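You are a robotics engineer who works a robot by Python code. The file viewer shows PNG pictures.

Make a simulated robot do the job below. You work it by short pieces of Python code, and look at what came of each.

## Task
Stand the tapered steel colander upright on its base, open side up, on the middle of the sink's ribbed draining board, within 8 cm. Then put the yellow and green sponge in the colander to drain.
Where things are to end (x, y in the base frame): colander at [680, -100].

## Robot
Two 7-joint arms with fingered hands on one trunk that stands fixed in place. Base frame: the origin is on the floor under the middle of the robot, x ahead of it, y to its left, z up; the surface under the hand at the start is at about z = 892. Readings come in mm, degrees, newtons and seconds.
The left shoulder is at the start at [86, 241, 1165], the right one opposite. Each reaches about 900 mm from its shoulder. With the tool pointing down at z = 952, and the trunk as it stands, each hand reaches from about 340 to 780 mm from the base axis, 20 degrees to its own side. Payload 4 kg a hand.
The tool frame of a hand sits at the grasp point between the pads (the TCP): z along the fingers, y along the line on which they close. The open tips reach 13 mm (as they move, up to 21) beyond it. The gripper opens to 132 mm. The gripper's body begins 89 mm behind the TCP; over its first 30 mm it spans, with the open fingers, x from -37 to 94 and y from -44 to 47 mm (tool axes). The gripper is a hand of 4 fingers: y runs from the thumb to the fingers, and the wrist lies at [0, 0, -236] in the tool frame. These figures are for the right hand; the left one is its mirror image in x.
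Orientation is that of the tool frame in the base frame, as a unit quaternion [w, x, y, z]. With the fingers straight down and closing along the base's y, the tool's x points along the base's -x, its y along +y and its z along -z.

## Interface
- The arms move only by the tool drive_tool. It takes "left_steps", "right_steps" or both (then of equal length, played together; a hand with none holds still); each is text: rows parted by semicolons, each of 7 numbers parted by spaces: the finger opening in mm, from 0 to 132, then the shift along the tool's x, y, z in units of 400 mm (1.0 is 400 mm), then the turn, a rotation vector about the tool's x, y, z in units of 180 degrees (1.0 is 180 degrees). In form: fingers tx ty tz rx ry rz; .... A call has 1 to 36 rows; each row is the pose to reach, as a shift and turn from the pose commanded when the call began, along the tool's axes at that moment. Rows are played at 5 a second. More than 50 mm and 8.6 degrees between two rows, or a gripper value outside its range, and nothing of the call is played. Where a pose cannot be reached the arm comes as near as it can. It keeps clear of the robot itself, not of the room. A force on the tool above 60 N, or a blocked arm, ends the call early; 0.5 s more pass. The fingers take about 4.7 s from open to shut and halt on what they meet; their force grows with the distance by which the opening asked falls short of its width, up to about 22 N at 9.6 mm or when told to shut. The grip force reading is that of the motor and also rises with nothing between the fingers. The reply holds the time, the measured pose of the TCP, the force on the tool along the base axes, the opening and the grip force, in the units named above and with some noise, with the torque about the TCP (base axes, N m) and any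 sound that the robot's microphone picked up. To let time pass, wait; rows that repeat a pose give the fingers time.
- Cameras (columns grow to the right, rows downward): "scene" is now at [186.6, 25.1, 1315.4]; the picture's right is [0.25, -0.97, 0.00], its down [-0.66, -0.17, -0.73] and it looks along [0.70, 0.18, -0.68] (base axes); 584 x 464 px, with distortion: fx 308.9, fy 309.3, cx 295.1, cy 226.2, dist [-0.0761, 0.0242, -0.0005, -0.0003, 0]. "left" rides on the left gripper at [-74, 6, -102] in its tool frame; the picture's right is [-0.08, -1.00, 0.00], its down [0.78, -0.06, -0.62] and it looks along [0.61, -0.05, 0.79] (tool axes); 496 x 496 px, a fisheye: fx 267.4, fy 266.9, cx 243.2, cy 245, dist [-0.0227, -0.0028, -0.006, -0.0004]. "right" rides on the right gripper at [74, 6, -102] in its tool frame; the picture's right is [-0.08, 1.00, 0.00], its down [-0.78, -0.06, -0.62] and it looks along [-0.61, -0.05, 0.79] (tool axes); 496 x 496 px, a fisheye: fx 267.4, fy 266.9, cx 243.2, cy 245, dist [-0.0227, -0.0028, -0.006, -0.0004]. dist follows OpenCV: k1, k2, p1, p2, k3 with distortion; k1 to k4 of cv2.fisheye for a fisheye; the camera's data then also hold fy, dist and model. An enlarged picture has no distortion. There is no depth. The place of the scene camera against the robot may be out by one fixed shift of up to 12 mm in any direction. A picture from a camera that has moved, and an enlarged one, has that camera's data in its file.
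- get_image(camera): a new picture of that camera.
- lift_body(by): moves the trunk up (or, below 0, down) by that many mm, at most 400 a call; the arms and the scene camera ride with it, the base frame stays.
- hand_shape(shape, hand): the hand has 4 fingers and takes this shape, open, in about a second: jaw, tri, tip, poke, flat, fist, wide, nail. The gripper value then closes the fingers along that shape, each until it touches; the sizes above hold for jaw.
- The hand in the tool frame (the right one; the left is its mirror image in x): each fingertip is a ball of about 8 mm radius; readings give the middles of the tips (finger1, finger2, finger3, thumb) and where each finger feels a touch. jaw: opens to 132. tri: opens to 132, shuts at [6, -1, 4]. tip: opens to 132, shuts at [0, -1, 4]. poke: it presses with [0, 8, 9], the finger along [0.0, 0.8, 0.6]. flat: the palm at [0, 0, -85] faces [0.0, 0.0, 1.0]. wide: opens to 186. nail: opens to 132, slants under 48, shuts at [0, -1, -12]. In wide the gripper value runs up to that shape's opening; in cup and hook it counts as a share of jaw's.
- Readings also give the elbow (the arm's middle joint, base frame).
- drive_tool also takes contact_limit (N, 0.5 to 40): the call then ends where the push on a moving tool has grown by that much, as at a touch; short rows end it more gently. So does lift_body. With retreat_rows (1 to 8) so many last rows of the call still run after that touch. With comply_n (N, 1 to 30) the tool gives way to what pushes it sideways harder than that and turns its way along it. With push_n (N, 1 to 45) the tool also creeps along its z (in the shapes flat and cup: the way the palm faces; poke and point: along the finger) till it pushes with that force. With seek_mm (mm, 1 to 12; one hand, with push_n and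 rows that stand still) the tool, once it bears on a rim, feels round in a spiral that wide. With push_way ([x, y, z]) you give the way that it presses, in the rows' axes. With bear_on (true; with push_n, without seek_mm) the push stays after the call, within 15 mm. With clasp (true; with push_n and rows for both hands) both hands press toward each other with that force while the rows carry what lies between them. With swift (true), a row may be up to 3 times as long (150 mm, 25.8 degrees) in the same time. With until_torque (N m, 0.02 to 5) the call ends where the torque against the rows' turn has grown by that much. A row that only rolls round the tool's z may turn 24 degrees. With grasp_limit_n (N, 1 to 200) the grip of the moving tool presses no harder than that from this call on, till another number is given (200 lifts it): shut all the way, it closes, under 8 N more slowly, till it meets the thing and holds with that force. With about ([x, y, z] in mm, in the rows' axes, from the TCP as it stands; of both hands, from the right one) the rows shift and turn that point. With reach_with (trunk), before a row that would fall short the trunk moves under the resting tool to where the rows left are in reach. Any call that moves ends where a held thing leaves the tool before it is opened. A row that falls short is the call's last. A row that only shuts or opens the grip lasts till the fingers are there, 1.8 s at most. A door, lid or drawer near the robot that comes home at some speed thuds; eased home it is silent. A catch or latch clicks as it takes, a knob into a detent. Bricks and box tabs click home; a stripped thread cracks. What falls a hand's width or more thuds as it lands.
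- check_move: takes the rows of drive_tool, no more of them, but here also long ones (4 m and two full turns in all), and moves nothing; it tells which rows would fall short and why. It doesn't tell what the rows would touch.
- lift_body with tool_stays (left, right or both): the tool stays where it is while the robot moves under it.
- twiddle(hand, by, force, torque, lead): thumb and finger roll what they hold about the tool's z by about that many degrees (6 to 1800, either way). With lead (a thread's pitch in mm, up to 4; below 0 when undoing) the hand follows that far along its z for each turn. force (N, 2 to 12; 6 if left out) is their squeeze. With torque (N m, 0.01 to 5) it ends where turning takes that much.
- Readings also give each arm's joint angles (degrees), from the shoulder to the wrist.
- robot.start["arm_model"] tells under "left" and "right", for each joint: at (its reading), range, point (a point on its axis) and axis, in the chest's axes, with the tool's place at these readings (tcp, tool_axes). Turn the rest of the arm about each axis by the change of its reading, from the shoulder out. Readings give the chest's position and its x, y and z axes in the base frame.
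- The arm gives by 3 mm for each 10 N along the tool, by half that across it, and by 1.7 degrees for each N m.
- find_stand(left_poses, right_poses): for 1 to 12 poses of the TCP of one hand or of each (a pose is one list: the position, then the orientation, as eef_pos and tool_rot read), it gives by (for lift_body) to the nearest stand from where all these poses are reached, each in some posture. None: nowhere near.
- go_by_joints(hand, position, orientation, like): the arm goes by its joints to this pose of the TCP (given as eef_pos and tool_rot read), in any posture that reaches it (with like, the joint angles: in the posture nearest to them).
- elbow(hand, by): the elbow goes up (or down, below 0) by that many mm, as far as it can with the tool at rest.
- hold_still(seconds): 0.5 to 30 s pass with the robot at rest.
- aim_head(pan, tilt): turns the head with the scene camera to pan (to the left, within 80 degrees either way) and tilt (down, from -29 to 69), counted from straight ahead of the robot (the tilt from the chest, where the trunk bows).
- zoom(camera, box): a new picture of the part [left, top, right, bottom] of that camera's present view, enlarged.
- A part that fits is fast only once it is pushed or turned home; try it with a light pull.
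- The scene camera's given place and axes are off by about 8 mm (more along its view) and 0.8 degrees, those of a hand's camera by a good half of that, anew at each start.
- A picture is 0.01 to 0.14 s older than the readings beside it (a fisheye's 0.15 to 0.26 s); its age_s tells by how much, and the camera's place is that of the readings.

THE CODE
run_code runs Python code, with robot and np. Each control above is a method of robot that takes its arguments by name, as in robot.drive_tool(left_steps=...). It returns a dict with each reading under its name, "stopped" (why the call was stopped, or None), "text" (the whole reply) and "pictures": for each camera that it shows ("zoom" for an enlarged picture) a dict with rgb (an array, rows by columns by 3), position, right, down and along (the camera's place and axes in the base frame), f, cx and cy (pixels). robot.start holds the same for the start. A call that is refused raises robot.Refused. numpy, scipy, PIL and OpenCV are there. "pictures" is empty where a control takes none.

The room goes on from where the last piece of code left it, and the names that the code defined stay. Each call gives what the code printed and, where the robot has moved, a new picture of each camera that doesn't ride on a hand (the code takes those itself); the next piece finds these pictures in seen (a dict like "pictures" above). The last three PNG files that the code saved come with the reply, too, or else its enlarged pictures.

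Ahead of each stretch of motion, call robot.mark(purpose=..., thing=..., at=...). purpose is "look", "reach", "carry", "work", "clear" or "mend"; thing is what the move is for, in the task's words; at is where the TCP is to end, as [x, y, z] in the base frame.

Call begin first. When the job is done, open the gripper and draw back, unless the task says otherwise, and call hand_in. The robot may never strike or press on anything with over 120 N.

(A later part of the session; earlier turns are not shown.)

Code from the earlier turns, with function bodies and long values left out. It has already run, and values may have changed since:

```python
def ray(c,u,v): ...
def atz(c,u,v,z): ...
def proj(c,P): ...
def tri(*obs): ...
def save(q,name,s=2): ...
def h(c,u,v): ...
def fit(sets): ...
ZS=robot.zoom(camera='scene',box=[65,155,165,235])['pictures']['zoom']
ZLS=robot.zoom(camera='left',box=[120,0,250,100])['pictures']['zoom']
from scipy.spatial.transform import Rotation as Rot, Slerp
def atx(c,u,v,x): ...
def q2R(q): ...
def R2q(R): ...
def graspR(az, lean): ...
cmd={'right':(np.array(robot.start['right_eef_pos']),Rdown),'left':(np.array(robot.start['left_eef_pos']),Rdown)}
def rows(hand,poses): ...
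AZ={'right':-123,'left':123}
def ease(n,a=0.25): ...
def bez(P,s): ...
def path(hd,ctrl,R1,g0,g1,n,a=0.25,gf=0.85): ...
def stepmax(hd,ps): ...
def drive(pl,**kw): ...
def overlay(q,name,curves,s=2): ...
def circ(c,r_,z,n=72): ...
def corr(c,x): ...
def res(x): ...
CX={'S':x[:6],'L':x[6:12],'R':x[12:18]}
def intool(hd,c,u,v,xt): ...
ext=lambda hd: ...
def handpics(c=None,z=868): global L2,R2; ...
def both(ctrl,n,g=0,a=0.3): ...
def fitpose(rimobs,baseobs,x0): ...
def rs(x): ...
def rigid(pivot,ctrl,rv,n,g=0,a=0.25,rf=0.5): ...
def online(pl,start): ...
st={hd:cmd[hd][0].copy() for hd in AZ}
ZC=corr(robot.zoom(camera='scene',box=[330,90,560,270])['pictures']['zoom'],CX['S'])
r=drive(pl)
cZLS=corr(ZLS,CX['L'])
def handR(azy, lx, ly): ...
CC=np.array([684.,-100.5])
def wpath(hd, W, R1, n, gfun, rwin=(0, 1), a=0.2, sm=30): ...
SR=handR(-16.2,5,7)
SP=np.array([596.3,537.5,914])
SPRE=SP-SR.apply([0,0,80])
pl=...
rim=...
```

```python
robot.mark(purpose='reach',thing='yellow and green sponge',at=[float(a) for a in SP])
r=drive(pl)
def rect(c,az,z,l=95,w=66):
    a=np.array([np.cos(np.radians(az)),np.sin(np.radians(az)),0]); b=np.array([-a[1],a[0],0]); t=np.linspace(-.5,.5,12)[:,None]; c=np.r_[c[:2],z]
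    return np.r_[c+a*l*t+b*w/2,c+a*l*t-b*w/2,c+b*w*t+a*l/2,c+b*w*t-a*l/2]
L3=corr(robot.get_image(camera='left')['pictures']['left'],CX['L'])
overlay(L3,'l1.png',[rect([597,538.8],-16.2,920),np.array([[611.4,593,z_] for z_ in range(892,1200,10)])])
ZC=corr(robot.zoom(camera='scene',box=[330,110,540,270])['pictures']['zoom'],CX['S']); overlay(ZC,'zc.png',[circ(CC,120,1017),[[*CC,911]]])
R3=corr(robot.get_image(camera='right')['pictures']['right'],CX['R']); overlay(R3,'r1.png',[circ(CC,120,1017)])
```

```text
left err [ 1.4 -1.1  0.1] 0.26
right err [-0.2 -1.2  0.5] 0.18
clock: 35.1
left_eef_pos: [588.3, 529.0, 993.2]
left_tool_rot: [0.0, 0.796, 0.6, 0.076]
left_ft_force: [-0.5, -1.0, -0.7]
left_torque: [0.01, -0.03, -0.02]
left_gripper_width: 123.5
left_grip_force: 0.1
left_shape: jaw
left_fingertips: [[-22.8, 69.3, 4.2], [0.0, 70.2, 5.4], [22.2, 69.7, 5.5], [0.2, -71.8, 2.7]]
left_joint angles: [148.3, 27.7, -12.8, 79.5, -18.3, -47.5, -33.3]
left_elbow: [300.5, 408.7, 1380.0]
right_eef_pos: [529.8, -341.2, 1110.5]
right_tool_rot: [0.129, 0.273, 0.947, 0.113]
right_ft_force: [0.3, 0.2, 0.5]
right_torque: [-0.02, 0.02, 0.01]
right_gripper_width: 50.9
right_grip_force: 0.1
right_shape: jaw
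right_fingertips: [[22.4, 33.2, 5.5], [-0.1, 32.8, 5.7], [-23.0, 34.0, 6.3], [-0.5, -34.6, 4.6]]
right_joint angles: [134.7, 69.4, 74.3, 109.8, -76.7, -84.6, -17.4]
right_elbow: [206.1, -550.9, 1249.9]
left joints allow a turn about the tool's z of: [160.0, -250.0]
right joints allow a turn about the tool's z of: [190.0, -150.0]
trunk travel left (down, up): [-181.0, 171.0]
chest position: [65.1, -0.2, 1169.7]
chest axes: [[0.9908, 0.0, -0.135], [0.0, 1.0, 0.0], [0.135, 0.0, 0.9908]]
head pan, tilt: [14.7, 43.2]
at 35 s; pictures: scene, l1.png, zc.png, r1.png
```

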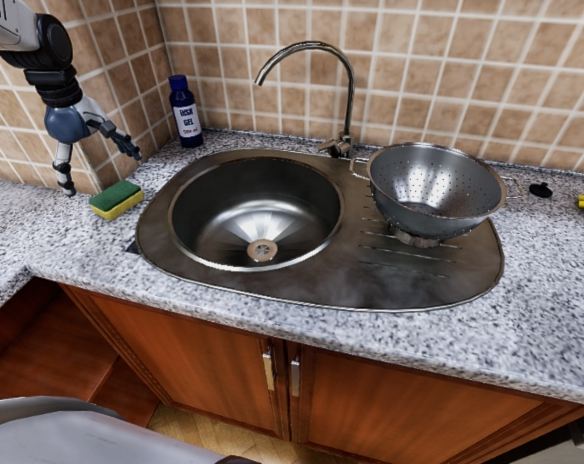

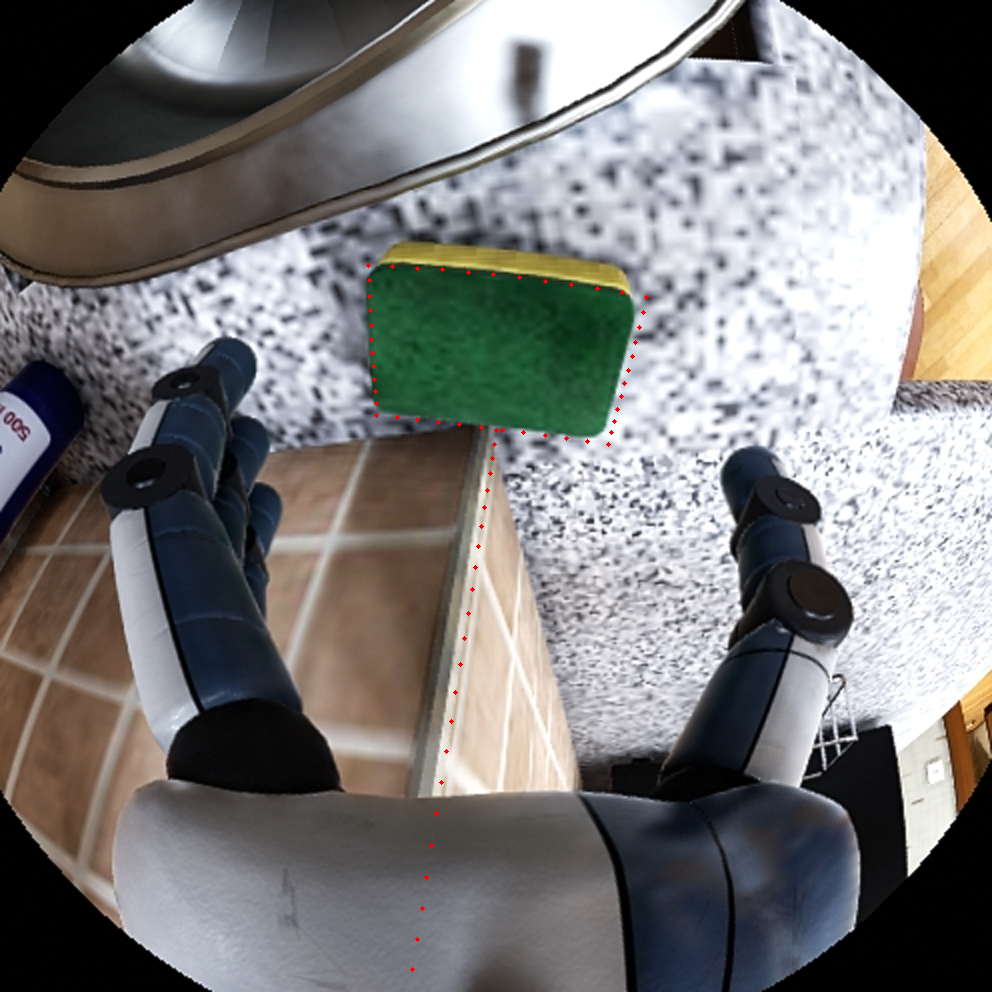

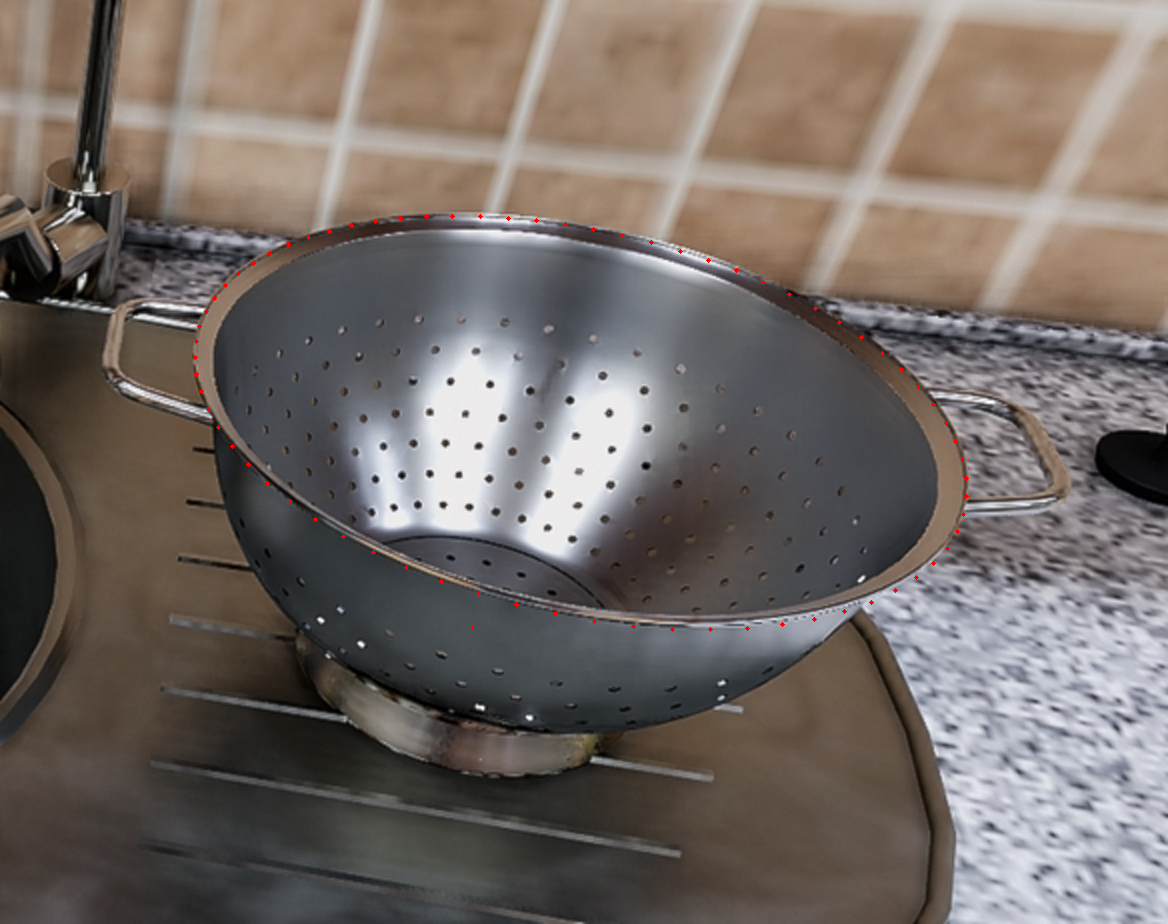

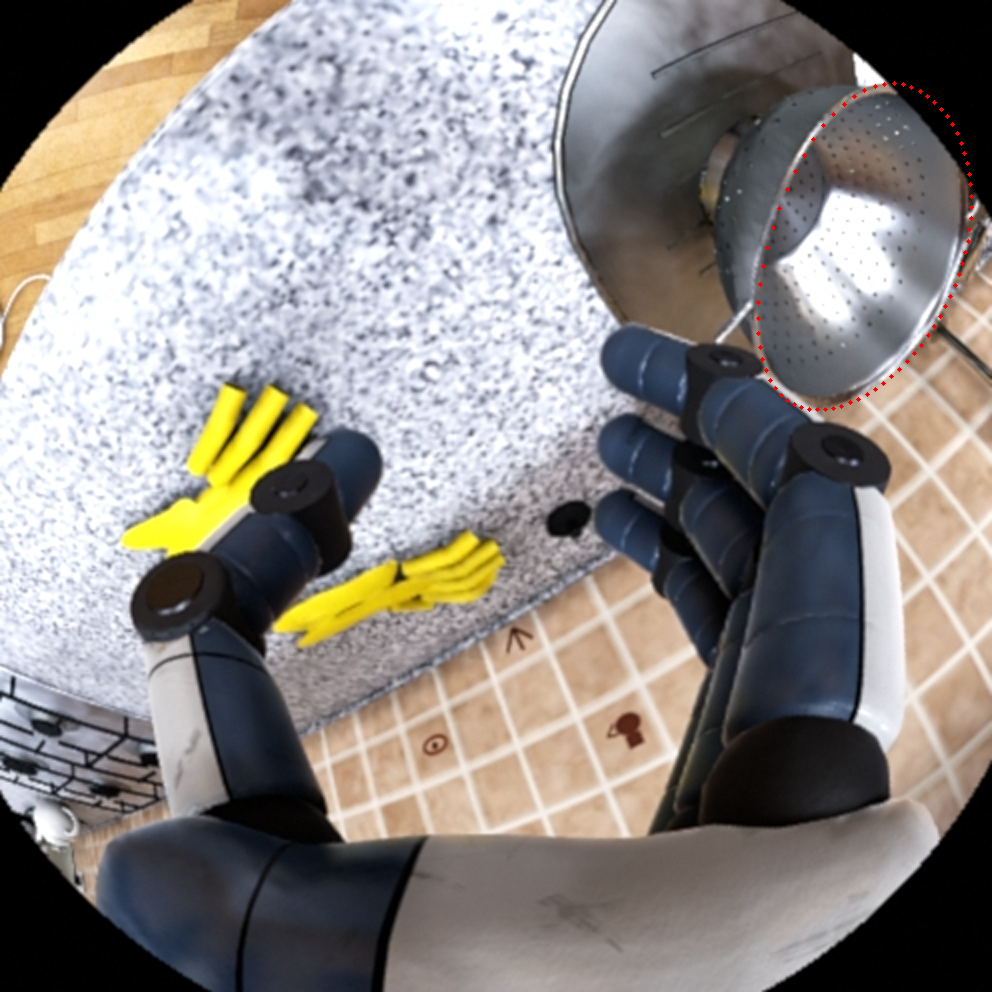

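```python
SP=np.array([597.0,537.2,914.])
st={'left':cmd['left'][0].copy()}
pl={'left':path('left',[SP],SR,124,118,9,a=0.35)}
r=drive(pl)
if r['stopped'] is None and np.linalg.norm(r['left_ft_force'])<4:
    r=drive({'left':[(g,)+cmd['left'] for g in (112,106,100,94,88,82,82)]},grasp_limit_n=10)
L3=corr(robot.get_image(camera='left')['pictures']['left'],CX['L']); overlay(L3,'l1.png',[])
```

```text
left err [-0.2 -1.1  0.1] 0.26
clock: 37.3
left_eef_pos: [596.8, 536.1, 914.1]
left_tool_rot: [0.0, 0.796, 0.6, 0.076]
left_ft_force: [1.2, -0.5, 0.5]
left_torque: [-0.01, -0.03, 0.0]
left_gripper_width: 119.8
left_grip_force: 0.2
left_shape: jaw
left_fingertips: [[-22.5, 67.5, 6.7], [0.9, 67.1, 6.1], [23.5, 67.4, 6.7], [0.0, -68.5, 4.1]]
left_joint angles: [137.8, 30.0, -10.1, 76.5, -17.9, -40.6, -33.7]
left_elbow: [333.6, 417.2, 1331.1]
right_eef_pos: [529.8, -341.3, 1110.5]
right_tool_rot: [0.129, 0.273, 0.947, 0.113]
right_ft_force: [-0.1, -0.3, -0.5]
right_torque: [0.0, 0.01, 0.03]
right_gripper_width: 50.9
right_grip_force: 0.1
right_shape: jaw
right_fingertips: [[22.4, 33.2, 5.5], [-0.1, 32.8, 5.7], [-23.0, 34.0, 6.3], [-0.5, -34.6, 4.6]]
right_joint angles: [134.7, 69.4, 74.3, 109.8, -76.7, -84.6, -17.4]
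right_elbow: [206.1, -550.9, 1249.9]
left joints allow a turn about the tool's z of: [160.0, -250.0]
trunk travel left (down, up): [-181.0, 171.0]
chest position: [65.0, -0.2, 1169.7]
chest axes: [[0.9908, 0.0, -0.135], [0.0, 1.0, 0.0], [0.135, 0.0, 0.9908]]
head pan, tilt: [14.7, 43.2]
left err [-0.2 -1.1  0.2] 0.26
clock: 41.4
left_eef_pos: [596.8, 536.1, 914.2]
left_tool_rot: [0.0, 0.796, 0.6, 0.076]
left_ft_force: [0.0, -0.9, 0.5]
left_mean force: [0.08, -0.06, 0.22]
left_torque: [-0.03, -0.01, 0.02]
left_gripper_width: 80.3
left_grip_force: 4.4
left_shape: jaw
left_fingertips: [[-23.1, 48.3, 5.1], [-0.3, 47.9, 5.3], [23.0, 47.1, 5.8], [0.0, -47.0, 3.6]]
left_joint angles: [137.8, 30.0, -10.1, 76.5, -17.9, -40.5, -33.7]
left_elbow: [333.6, 417.2, 1331.1]
right_eef_pos: [529.9, -341.2, 1110.4]
right_tool_rot: [0.129, 0.273, 0.947, 0.113]
right_ft_force: [0.1, 1.2, 0.3]
right_mean force: [-0.06, -0.05, 0.03]
right_torque: [0.02, -0.01, 0.0]
right_gripper_width: 50.9
right_grip_force: 0.1
right_shape: jaw
right_fingertips: [[22.4, 33.2, 5.5], [-0.1, 32.8, 5.7], [-23.0, 34.0, 6.3], [-0.5, -34.6, 4.6]]
right_joint angles: [134.7, 69.4, 74.3, 109.8, -76.7, -84.6, -17.4]
right_elbow: [206.1, -550.9, 1249.9]
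left joints allow a turn about the tool's z of: [160.0, -250.0]
trunk travel left (down, up): [-181.0, 171.0]
chest position: [65.1, -0.2, 1169.7]
chest axes: [[0.9908, 0.0, -0.1351], [0.0, 1.0, 0.0], [0.1351, 0.0, 0.9908]]
head pan, tilt: [14.7, 43.2]
at 41 s; pictures: scene, l1.png
```

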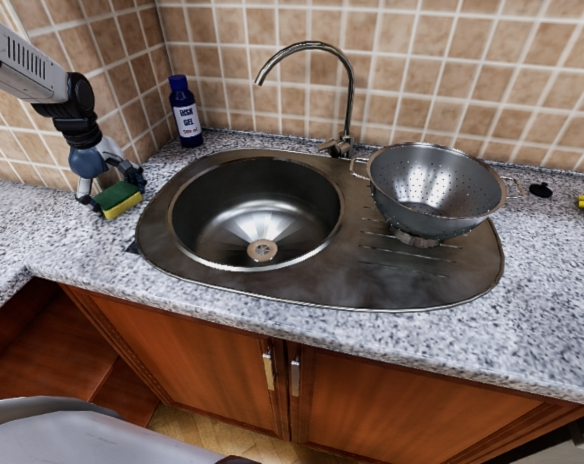

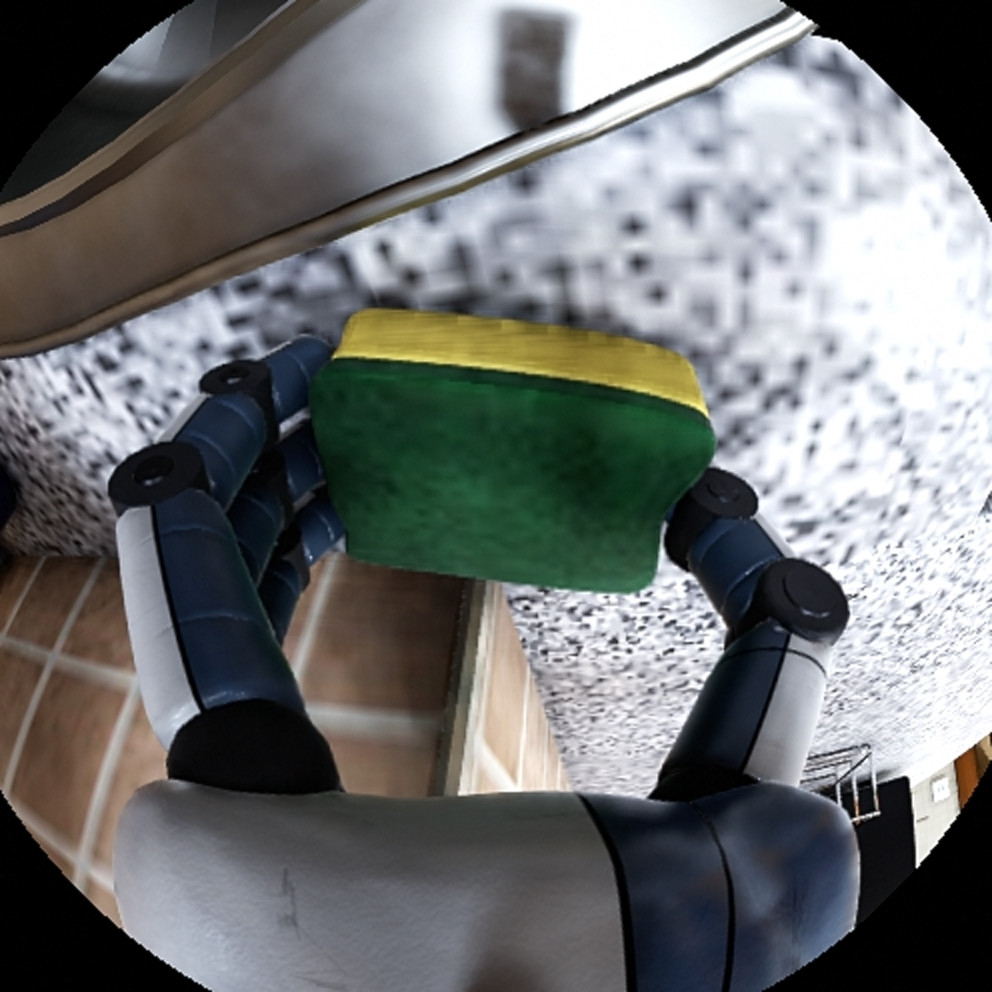

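```python
CC=np.array([685.,-100.])
ok=False
for lx in (12,13,14,15,16):
    PR=handR(-35,lx,4); PP=np.array([682.,-98.,944.]); PPRE=PP+[-10,7,118]
    pl={'left':wpath('left',[SP+[-10,-14,85],[600,330,1050],[645,40,1078],PPRE+[-2,6,14],PPRE],PR,28,lambda s:82,rwin=(0.12,0.85),a=0.25,sm=50)}
    ck=robot.check_move(left_steps=rows('left',pl['left']+[(82,PPRE+(PP-PPRE)*t,PR) for t in (.25,.5,.75,1,1.05)]))['text']; print(lx,ck,stepmax('left',pl['left']))
    if ck.startswith('every row'):
        if ok: break
        ok=True
if ok and ck.startswith('every row'):
    robot.mark(purpose='carry',thing='yellow and green sponge',at=[float(a) for a in PP])
    r=drive(pl)
    L3=corr(robot.get_image(camera='left')['pictures']['left'],CX['L']); overlay(L3,'l1.png',[circ(CC,120,1017),[[*CC,911]]])
```

```text
12 every row is in reach
left fingertips at the last pose, as now bent (base frame): [[710.0, -145.0, 941.0], [723.0, -126.0, 943.0], [735.0, -107.0, 943.0], [646.0, -73.0, 924.0]] (np.float64(34.50575936028267), np.float64(2.019356757525117))
13 every row is in reach
left fingertips at the last pose, as now bent (base frame): [[710.0, -145.0, 942.0], [723.0, -126.0, 944.0], [735.0, -107.0, 944.0], [646.0, -73.0, 923.0]] (np.float64(34.50575936028267), np.float64(2.0564168871213497))
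left err [ 0.  -1.8 -1.4] 0.27
clock: 48.3
left_eef_pos: [672.0, -92.8, 1060.6]
left_tool_rot: [0.084, 0.878, 0.463, 0.081]
left_ft_force: [-0.1, 0.0, -0.7]
left_torque: [-0.01, 0.01, 0.02]
left_gripper_width: 80.9
left_grip_force: 0.6
left_shape: jaw
left_fingertips: [[-23.1, 48.3, 5.1], [0.5, 48.5, 5.3], [23.3, 47.9, 5.2], [-0.6, -51.6, 3.1]]
left_joint angles: [125.4, -14.0, 51.2, 44.2, -44.9, -71.1, 12.0]
left_elbow: [383.2, 137.3, 1305.8]
right_eef_pos: [530.2, -341.3, 1110.1]
right_tool_rot: [0.128, 0.272, 0.947, 0.112]
right_ft_force: [0.3, 0.4, 0.0]
right_torque: [0.02, 0.03, 0.01]
right_gripper_width: 50.9
right_grip_force: 0.0
right_shape: jaw
right_fingertips: [[22.4, 33.2, 5.5], [-0.1, 32.8, 5.7], [-23.0, 34.0, 6.3], [-0.5, -34.6, 4.6]]
right_joint angles: [134.3, 69.3, 74.0, 109.8, -76.9, -84.2, -17.4]
right_elbow: [208.3, -550.7, 1252.3]
left joints allow a turn about the tool's z of: [190.0, -30.0]
trunk travel left (down, up): [-181.0, 171.0]
chest position: [63.9, -0.8, 1173.8]
chest axes: [[0.9914, 0.0, -0.1305], [0.0, 1.0, 0.0001], [0.1305, -0.0001, 0.9914]]
head pan, tilt: [14.7, 43.2]
at 48 s; pictures: scene, l1.png
```

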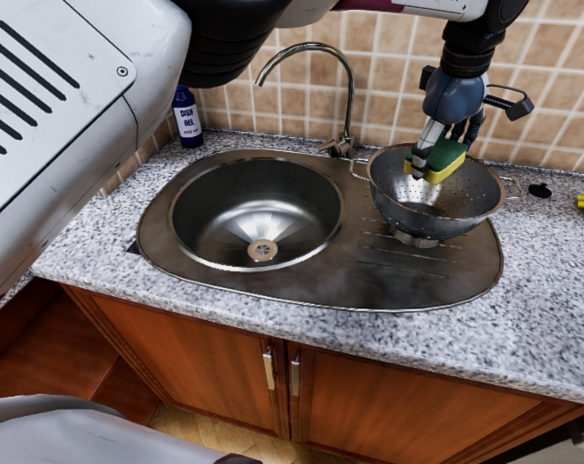

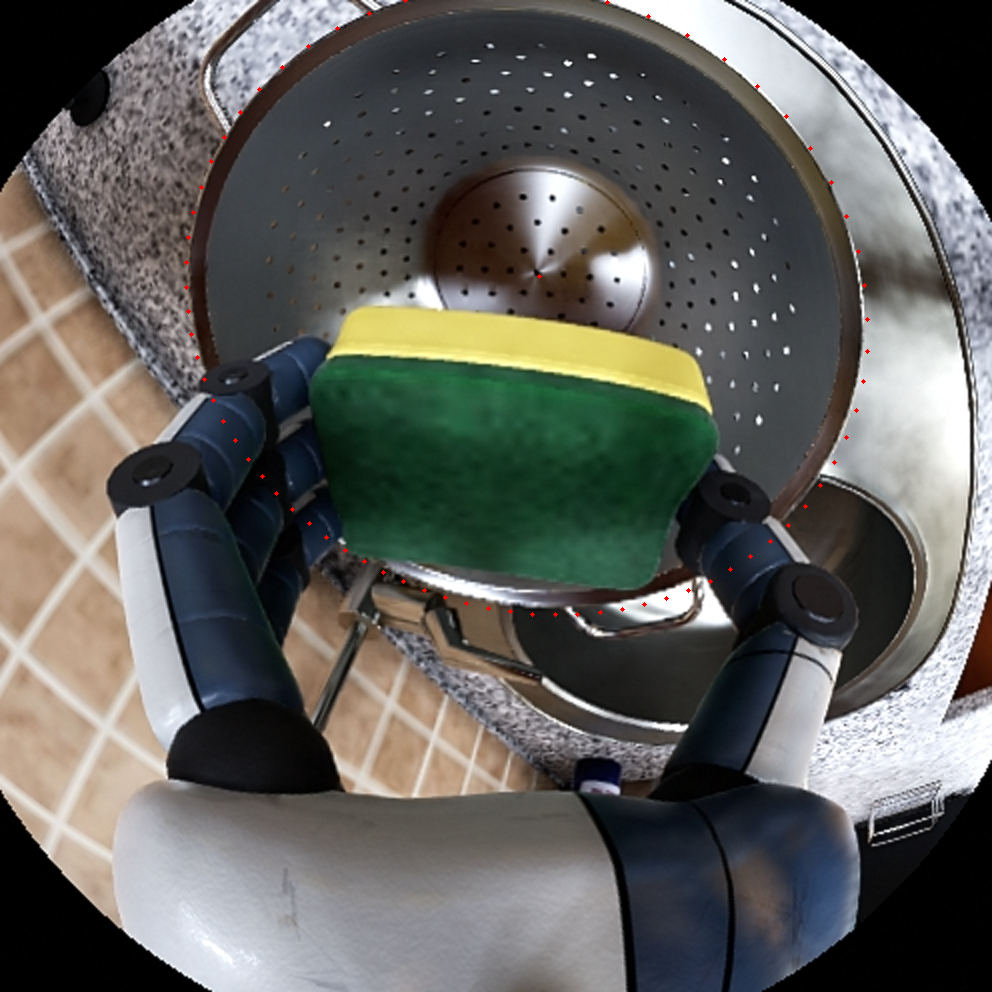

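```python
PP=np.array([683.,-98.,942.])
r=drive({'left':path('left',[PP],PR,82,82,12,a=0.4)})
if r['stopped'] is None and np.linalg.norm(r['left_ft_force'])<4:
    robot.mark(purpose='clear',thing='yellow and green sponge',at=[560.,80.,1130.])
    r=drive({'left':[(g,)+cmd['left'] for g in (88,94,100,106,111)]})
L3=corr(robot.get_image(camera='left')['pictures']['left'],CX['L']); overlay(L3,'l1.png',[circ(CC,120,1016)])
```

```text
left err [-0.1 -0.1 -1.6] 0.19
clock: 51.2
left_eef_pos: [682.9, -98.1, 940.4]
left_tool_rot: [0.084, 0.878, 0.463, 0.082]
left_ft_force: [-0.1, 0.0, -0.4]
left_torque: [0.01, -0.03, 0.0]
left_gripper_width: 80.9
left_grip_force: 0.1
left_shape: jaw
left_fingertips: [[-23.1, 48.3, 5.1], [0.5, 48.5, 5.3], [23.3, 47.9, 5.2], [-0.6, -51.6, 3.1]]
left_joint angles: [112.8, -14.4, 52.5, 44.0, -56.3, -63.2, 15.9]
left_elbow: [405.0, 131.8, 1232.4]
right_eef_pos: [529.7, -341.4, 1110.4]
right_tool_rot: [0.129, 0.273, 0.947, 0.113]
right_ft_force: [0.4, -0.8, -0.5]
right_torque: [-0.03, -0.02, -0.02]
right_gripper_width: 50.9
right_grip_force: 0.1
right_shape: jaw
right_fingertips: [[22.4, 33.2, 5.5], [-0.1, 32.8, 5.7], [-23.0, 34.0, 6.3], [-0.5, -34.6, 4.6]]
right_joint angles: [134.6, 69.4, 74.2, 109.8, -76.8, -84.5, -17.4]
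right_elbow: [207.1, -551.4, 1252.0]
left joints allow a turn about the tool's z of: [190.0, -20.0]
trunk travel left (down, up): [-181.0, 171.0]
chest position: [64.4, 0.6, 1169.0]
chest axes: [[0.991, 0.0, -0.1338], [0.0, 1.0, 0.0002], [0.1338, -0.0002, 0.991]]
head pan, tilt: [14.7, 43.2]
left err [ 0.4 -1.4 -0.8] 0.28
clock: 53.9
left_eef_pos: [683.4, -99.4, 941.2]
left_tool_rot: [0.085, 0.878, 0.463, 0.081]
left_ft_force: [0.3, -2.3, 4.7]
left_mean force: [1.29, -1.02, 2.13]
left_torque: [-0.01, 0.04, 0.07]
left_gripper_width: 111.3
left_grip_force: 0.1
left_shape: jaw
left_fingertips: [[-23.6, 60.7, 5.5], [-0.5, 62.4, 5.9], [23.9, 62.1, 5.8], [0.5, -65.5, 3.1]]
left_touch: [[-28.1, 65.4, 13.2], -, -, [4.3, -72.5, 11.2]]
left_joint angles: [112.9, -14.4, 52.6, 43.9, -56.1, -63.3, 15.9]
left_elbow: [405.0, 134.0, 1235.5]
right_eef_pos: [529.7, -341.3, 1110.3]
right_tool_rot: [0.129, 0.273, 0.947, 0.113]
right_ft_force: [-0.4, 0.4, -0.3]
right_mean force: [-0.09, 0.04, -0.07]
right_torque: [0.0, 0.02, 0.03]
right_gripper_width: 50.9
right_grip_force: 0.0
right_shape: jaw
right_fingertips: [[22.4, 33.2, 5.5], [-0.1, 32.8, 5.7], [-23.0, 34.0, 6.3], [-0.5, -34.6, 4.6]]
right_joint angles: [134.6, 69.4, 74.2, 109.8, -76.8, -84.5, -17.4]
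right_elbow: [207.1, -551.4, 1252.0]
left joints allow a turn about the tool's z of: [190.0, -20.0]
trunk travel left (down, up): [-181.0, 171.0]
chest position: [64.3, 0.7, 1169.1]
chest axes: [[0.991, 0.0, -0.1337], [0.0, 1.0, 0.0001], [0.1337, -0.0001, 0.991]]
head pan, tilt: [14.7, 43.2]
at 54 s; pictures: scene, l1.png
```

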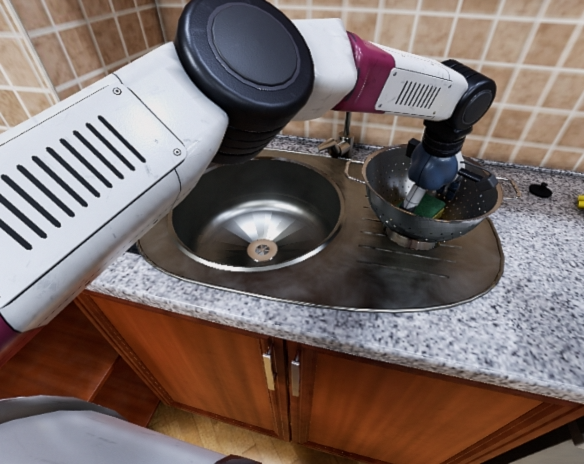

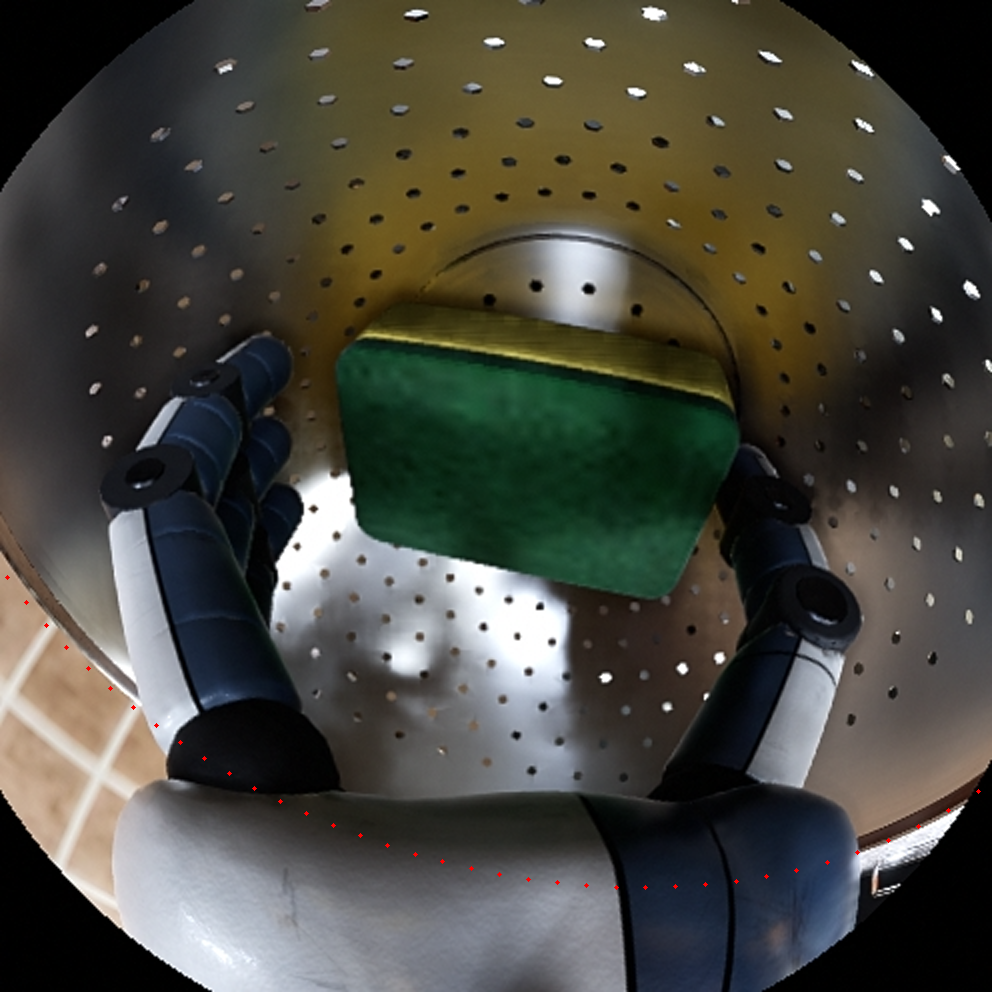

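```python
pl={'left':wpath('left',[PP+[-14,10,145],[560,80,1130]],PR,20,lambda s:111,a=0.25,sm=45)}
ck=robot.check_move(left_steps=rows('left',pl['left']))['text']; print(ck)
if ck.startswith('every row'):
    robot.mark(purpose='clear',thing='yellow and green sponge',at=[560.,80.,1130.])
    r=drive(pl)
    ZC=corr(robot.zoom(camera='scene',box=[330,110,540,270])['pictures']['zoom'],CX['S']); overlay(ZC,'zc.png',[circ([680,-100],120,1017)])
    L3=corr(robot.get_image(camera='left')['pictures']['left'],CX['L']); overlay(L3,'l1.png',[])
    R3=corr(robot.get_image(camera='right')['pictures']['right'],CX['R']); overlay(R3,'r1.png',[circ([680,-100],120,1017)])
```

```text
every row is in reach
left fingertips at the last pose, as now bent (base frame): [[598.0, 26.0, 1136.0], [612.0, 44.0, 1138.0], [625.0, 63.0, 1139.0], [508.0, 116.0, 1112.0]]
left err [ 1.3 -0.1 -0.2] 0.27
clock: 58.2
left_eef_pos: [561.3, 79.9, 1129.8]
left_tool_rot: [0.086, 0.878, 0.463, 0.082]
left_ft_force: [0.7, -0.9, 0.2]
left_torque: [-0.03, -0.02, 0.02]
left_gripper_width: 111.9
left_grip_force: 0.0
left_shape: jaw
left_fingertips: [[-23.0, 62.9, 5.4], [-0.5, 62.4, 5.9], [23.9, 62.1, 5.8], [-0.6, -64.7, 4.3]]
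left_joint angles: [147.2, 21.4, 55.7, 96.1, -54.1, -67.1, 23.7]
left_elbow: [311.7, 341.5, 1403.6]
right_eef_pos: [529.8, -341.2, 1110.4]
right_tool_rot: [0.129, 0.273, 0.947, 0.113]
right_ft_force: [0.4, -0.6, -0.4]
right_torque: [0.01, -0.02, 0.0]
right_gripper_width: 50.9
right_grip_force: 0.1
right_shape: jaw
right_fingertips: [[22.4, 33.2, 5.5], [-0.1, 32.8, 5.7], [-23.0, 34.0, 6.3], [-0.5, -34.6, 4.6]]
right_joint angles: [134.7, 69.4, 74.3, 109.8, -76.7, -84.5, -17.4]
right_elbow: [207.8, -553.4, 1249.2]
left joints allow a turn about the tool's z of: [200.0, -190.0]
trunk travel left (down, up): [-181.0, 171.0]
chest position: [64.7, 0.9, 1168.6]
chest axes: [[0.9909, 0.0, -0.1348], [0.0, 1.0, -0.0001], [0.1348, 0.0001, 0.9909]]
head pan, tilt: [14.7, 43.2]
at 58 s; pictures: scene, zc.png, l1.png, r1.png
```

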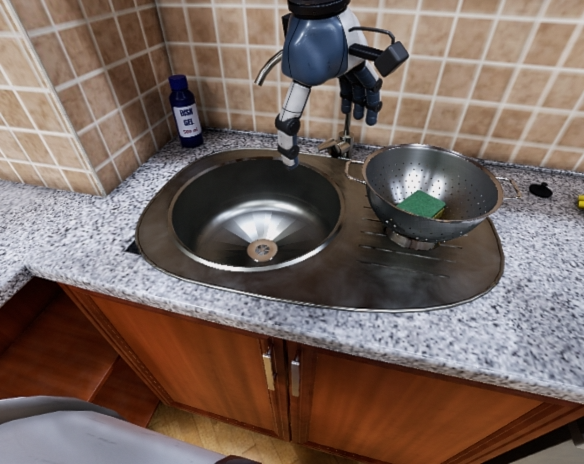

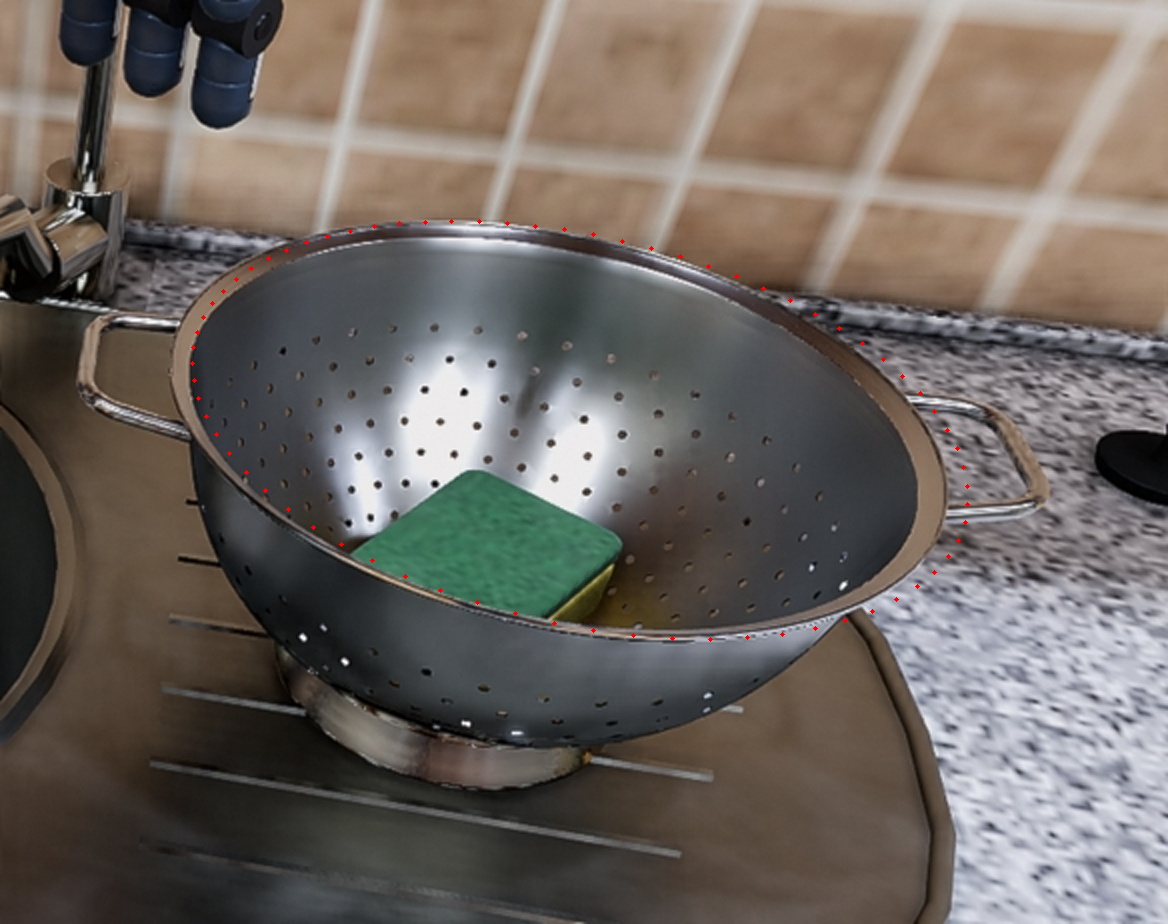

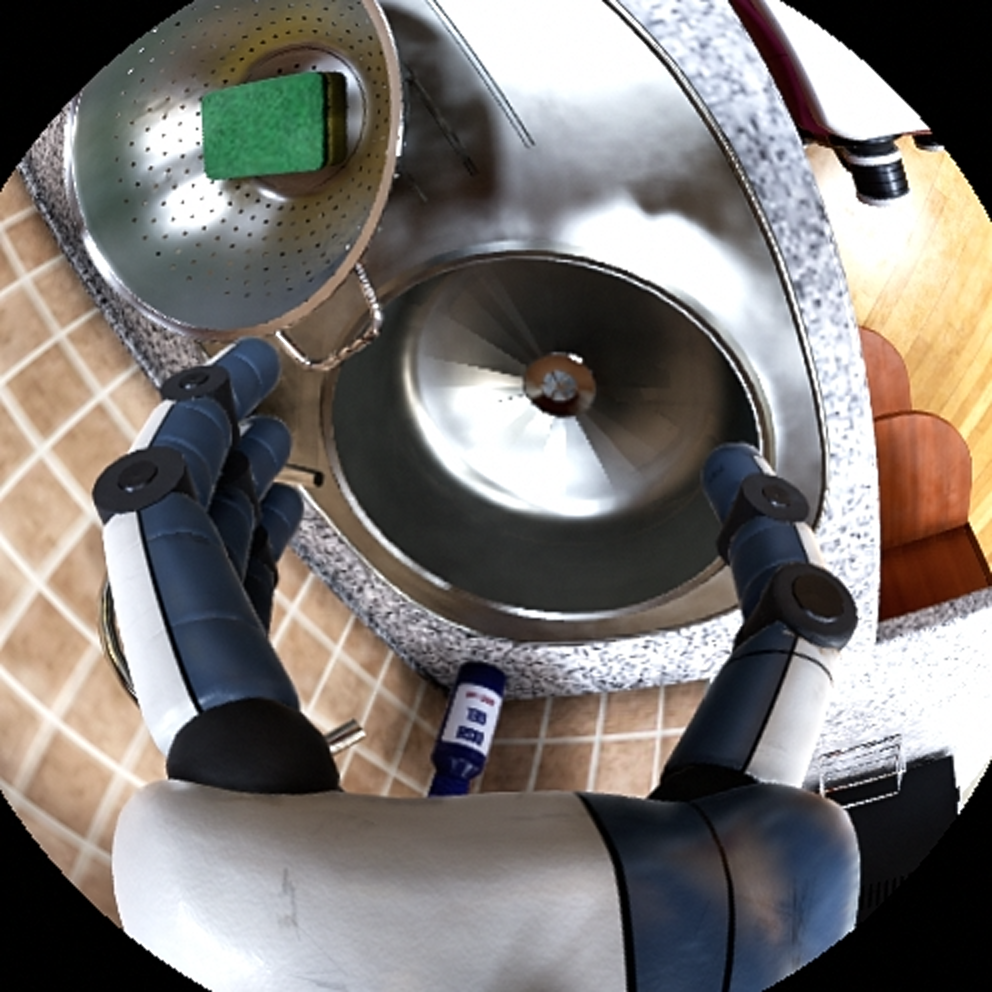

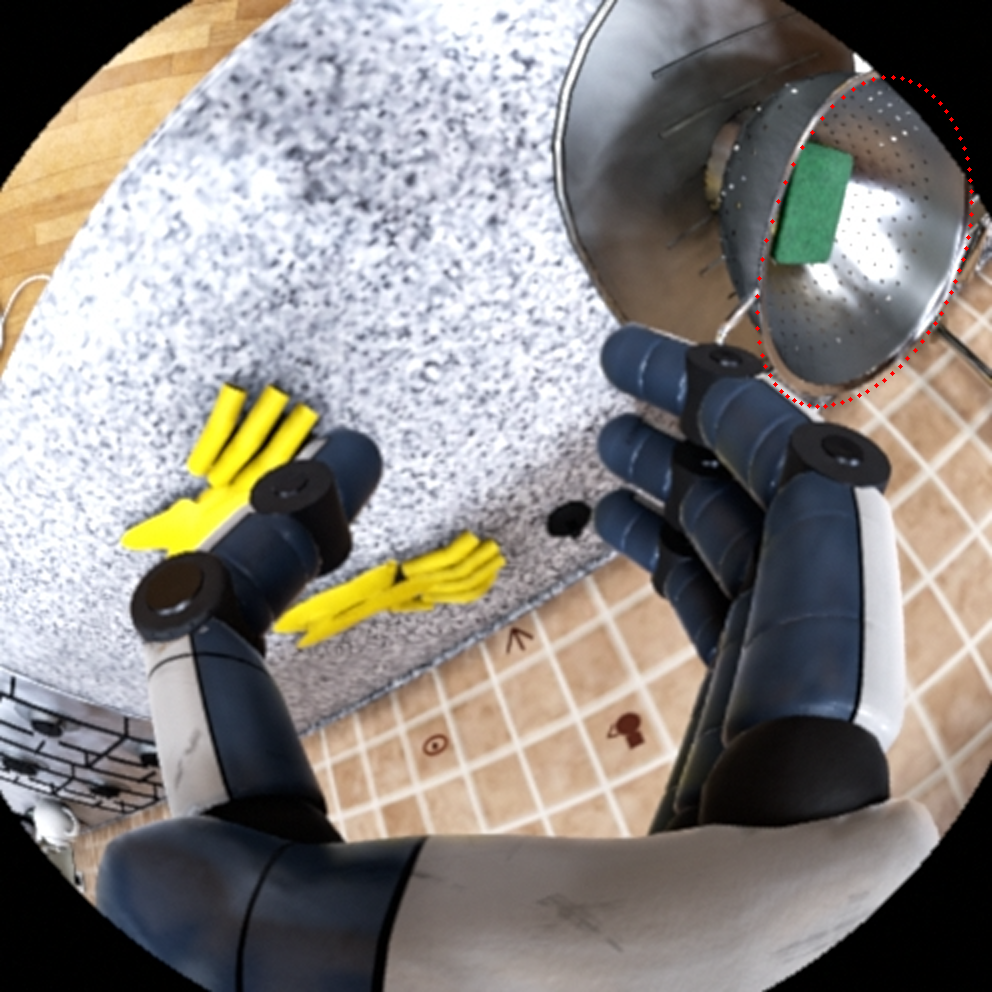

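```python
print(fitpose([(ZC,[(172,370),(190,310),(260,255),(350,228),(450,221),(600,240),(750,288),(860,355),(925,425),(946,500),(920,565),(850,612),(750,636),(650,640),(550,625),(400,581),(280,522),(200,450)]),
(L3,[(380,0),(401,70),(400,150),(380,225),(340,283),(280,326),(210,339),(140,312),(90,255),(66,180)]),
(R3,[(840,85),(800,150),(770,220),(755,300),(765,360),(810,395),(870,378),(925,325),(960,260)])],[],[680,-95,1017,0,0]))
```

```text
(array([ 676. ,  -94.3, 1016.3,   -0. ,    0.3]), np.float64(1.5525779992885536))
at 58 s; pictures: none, as the robot has not moved
```

Request:
hand_in()

```text
Handed in.
```

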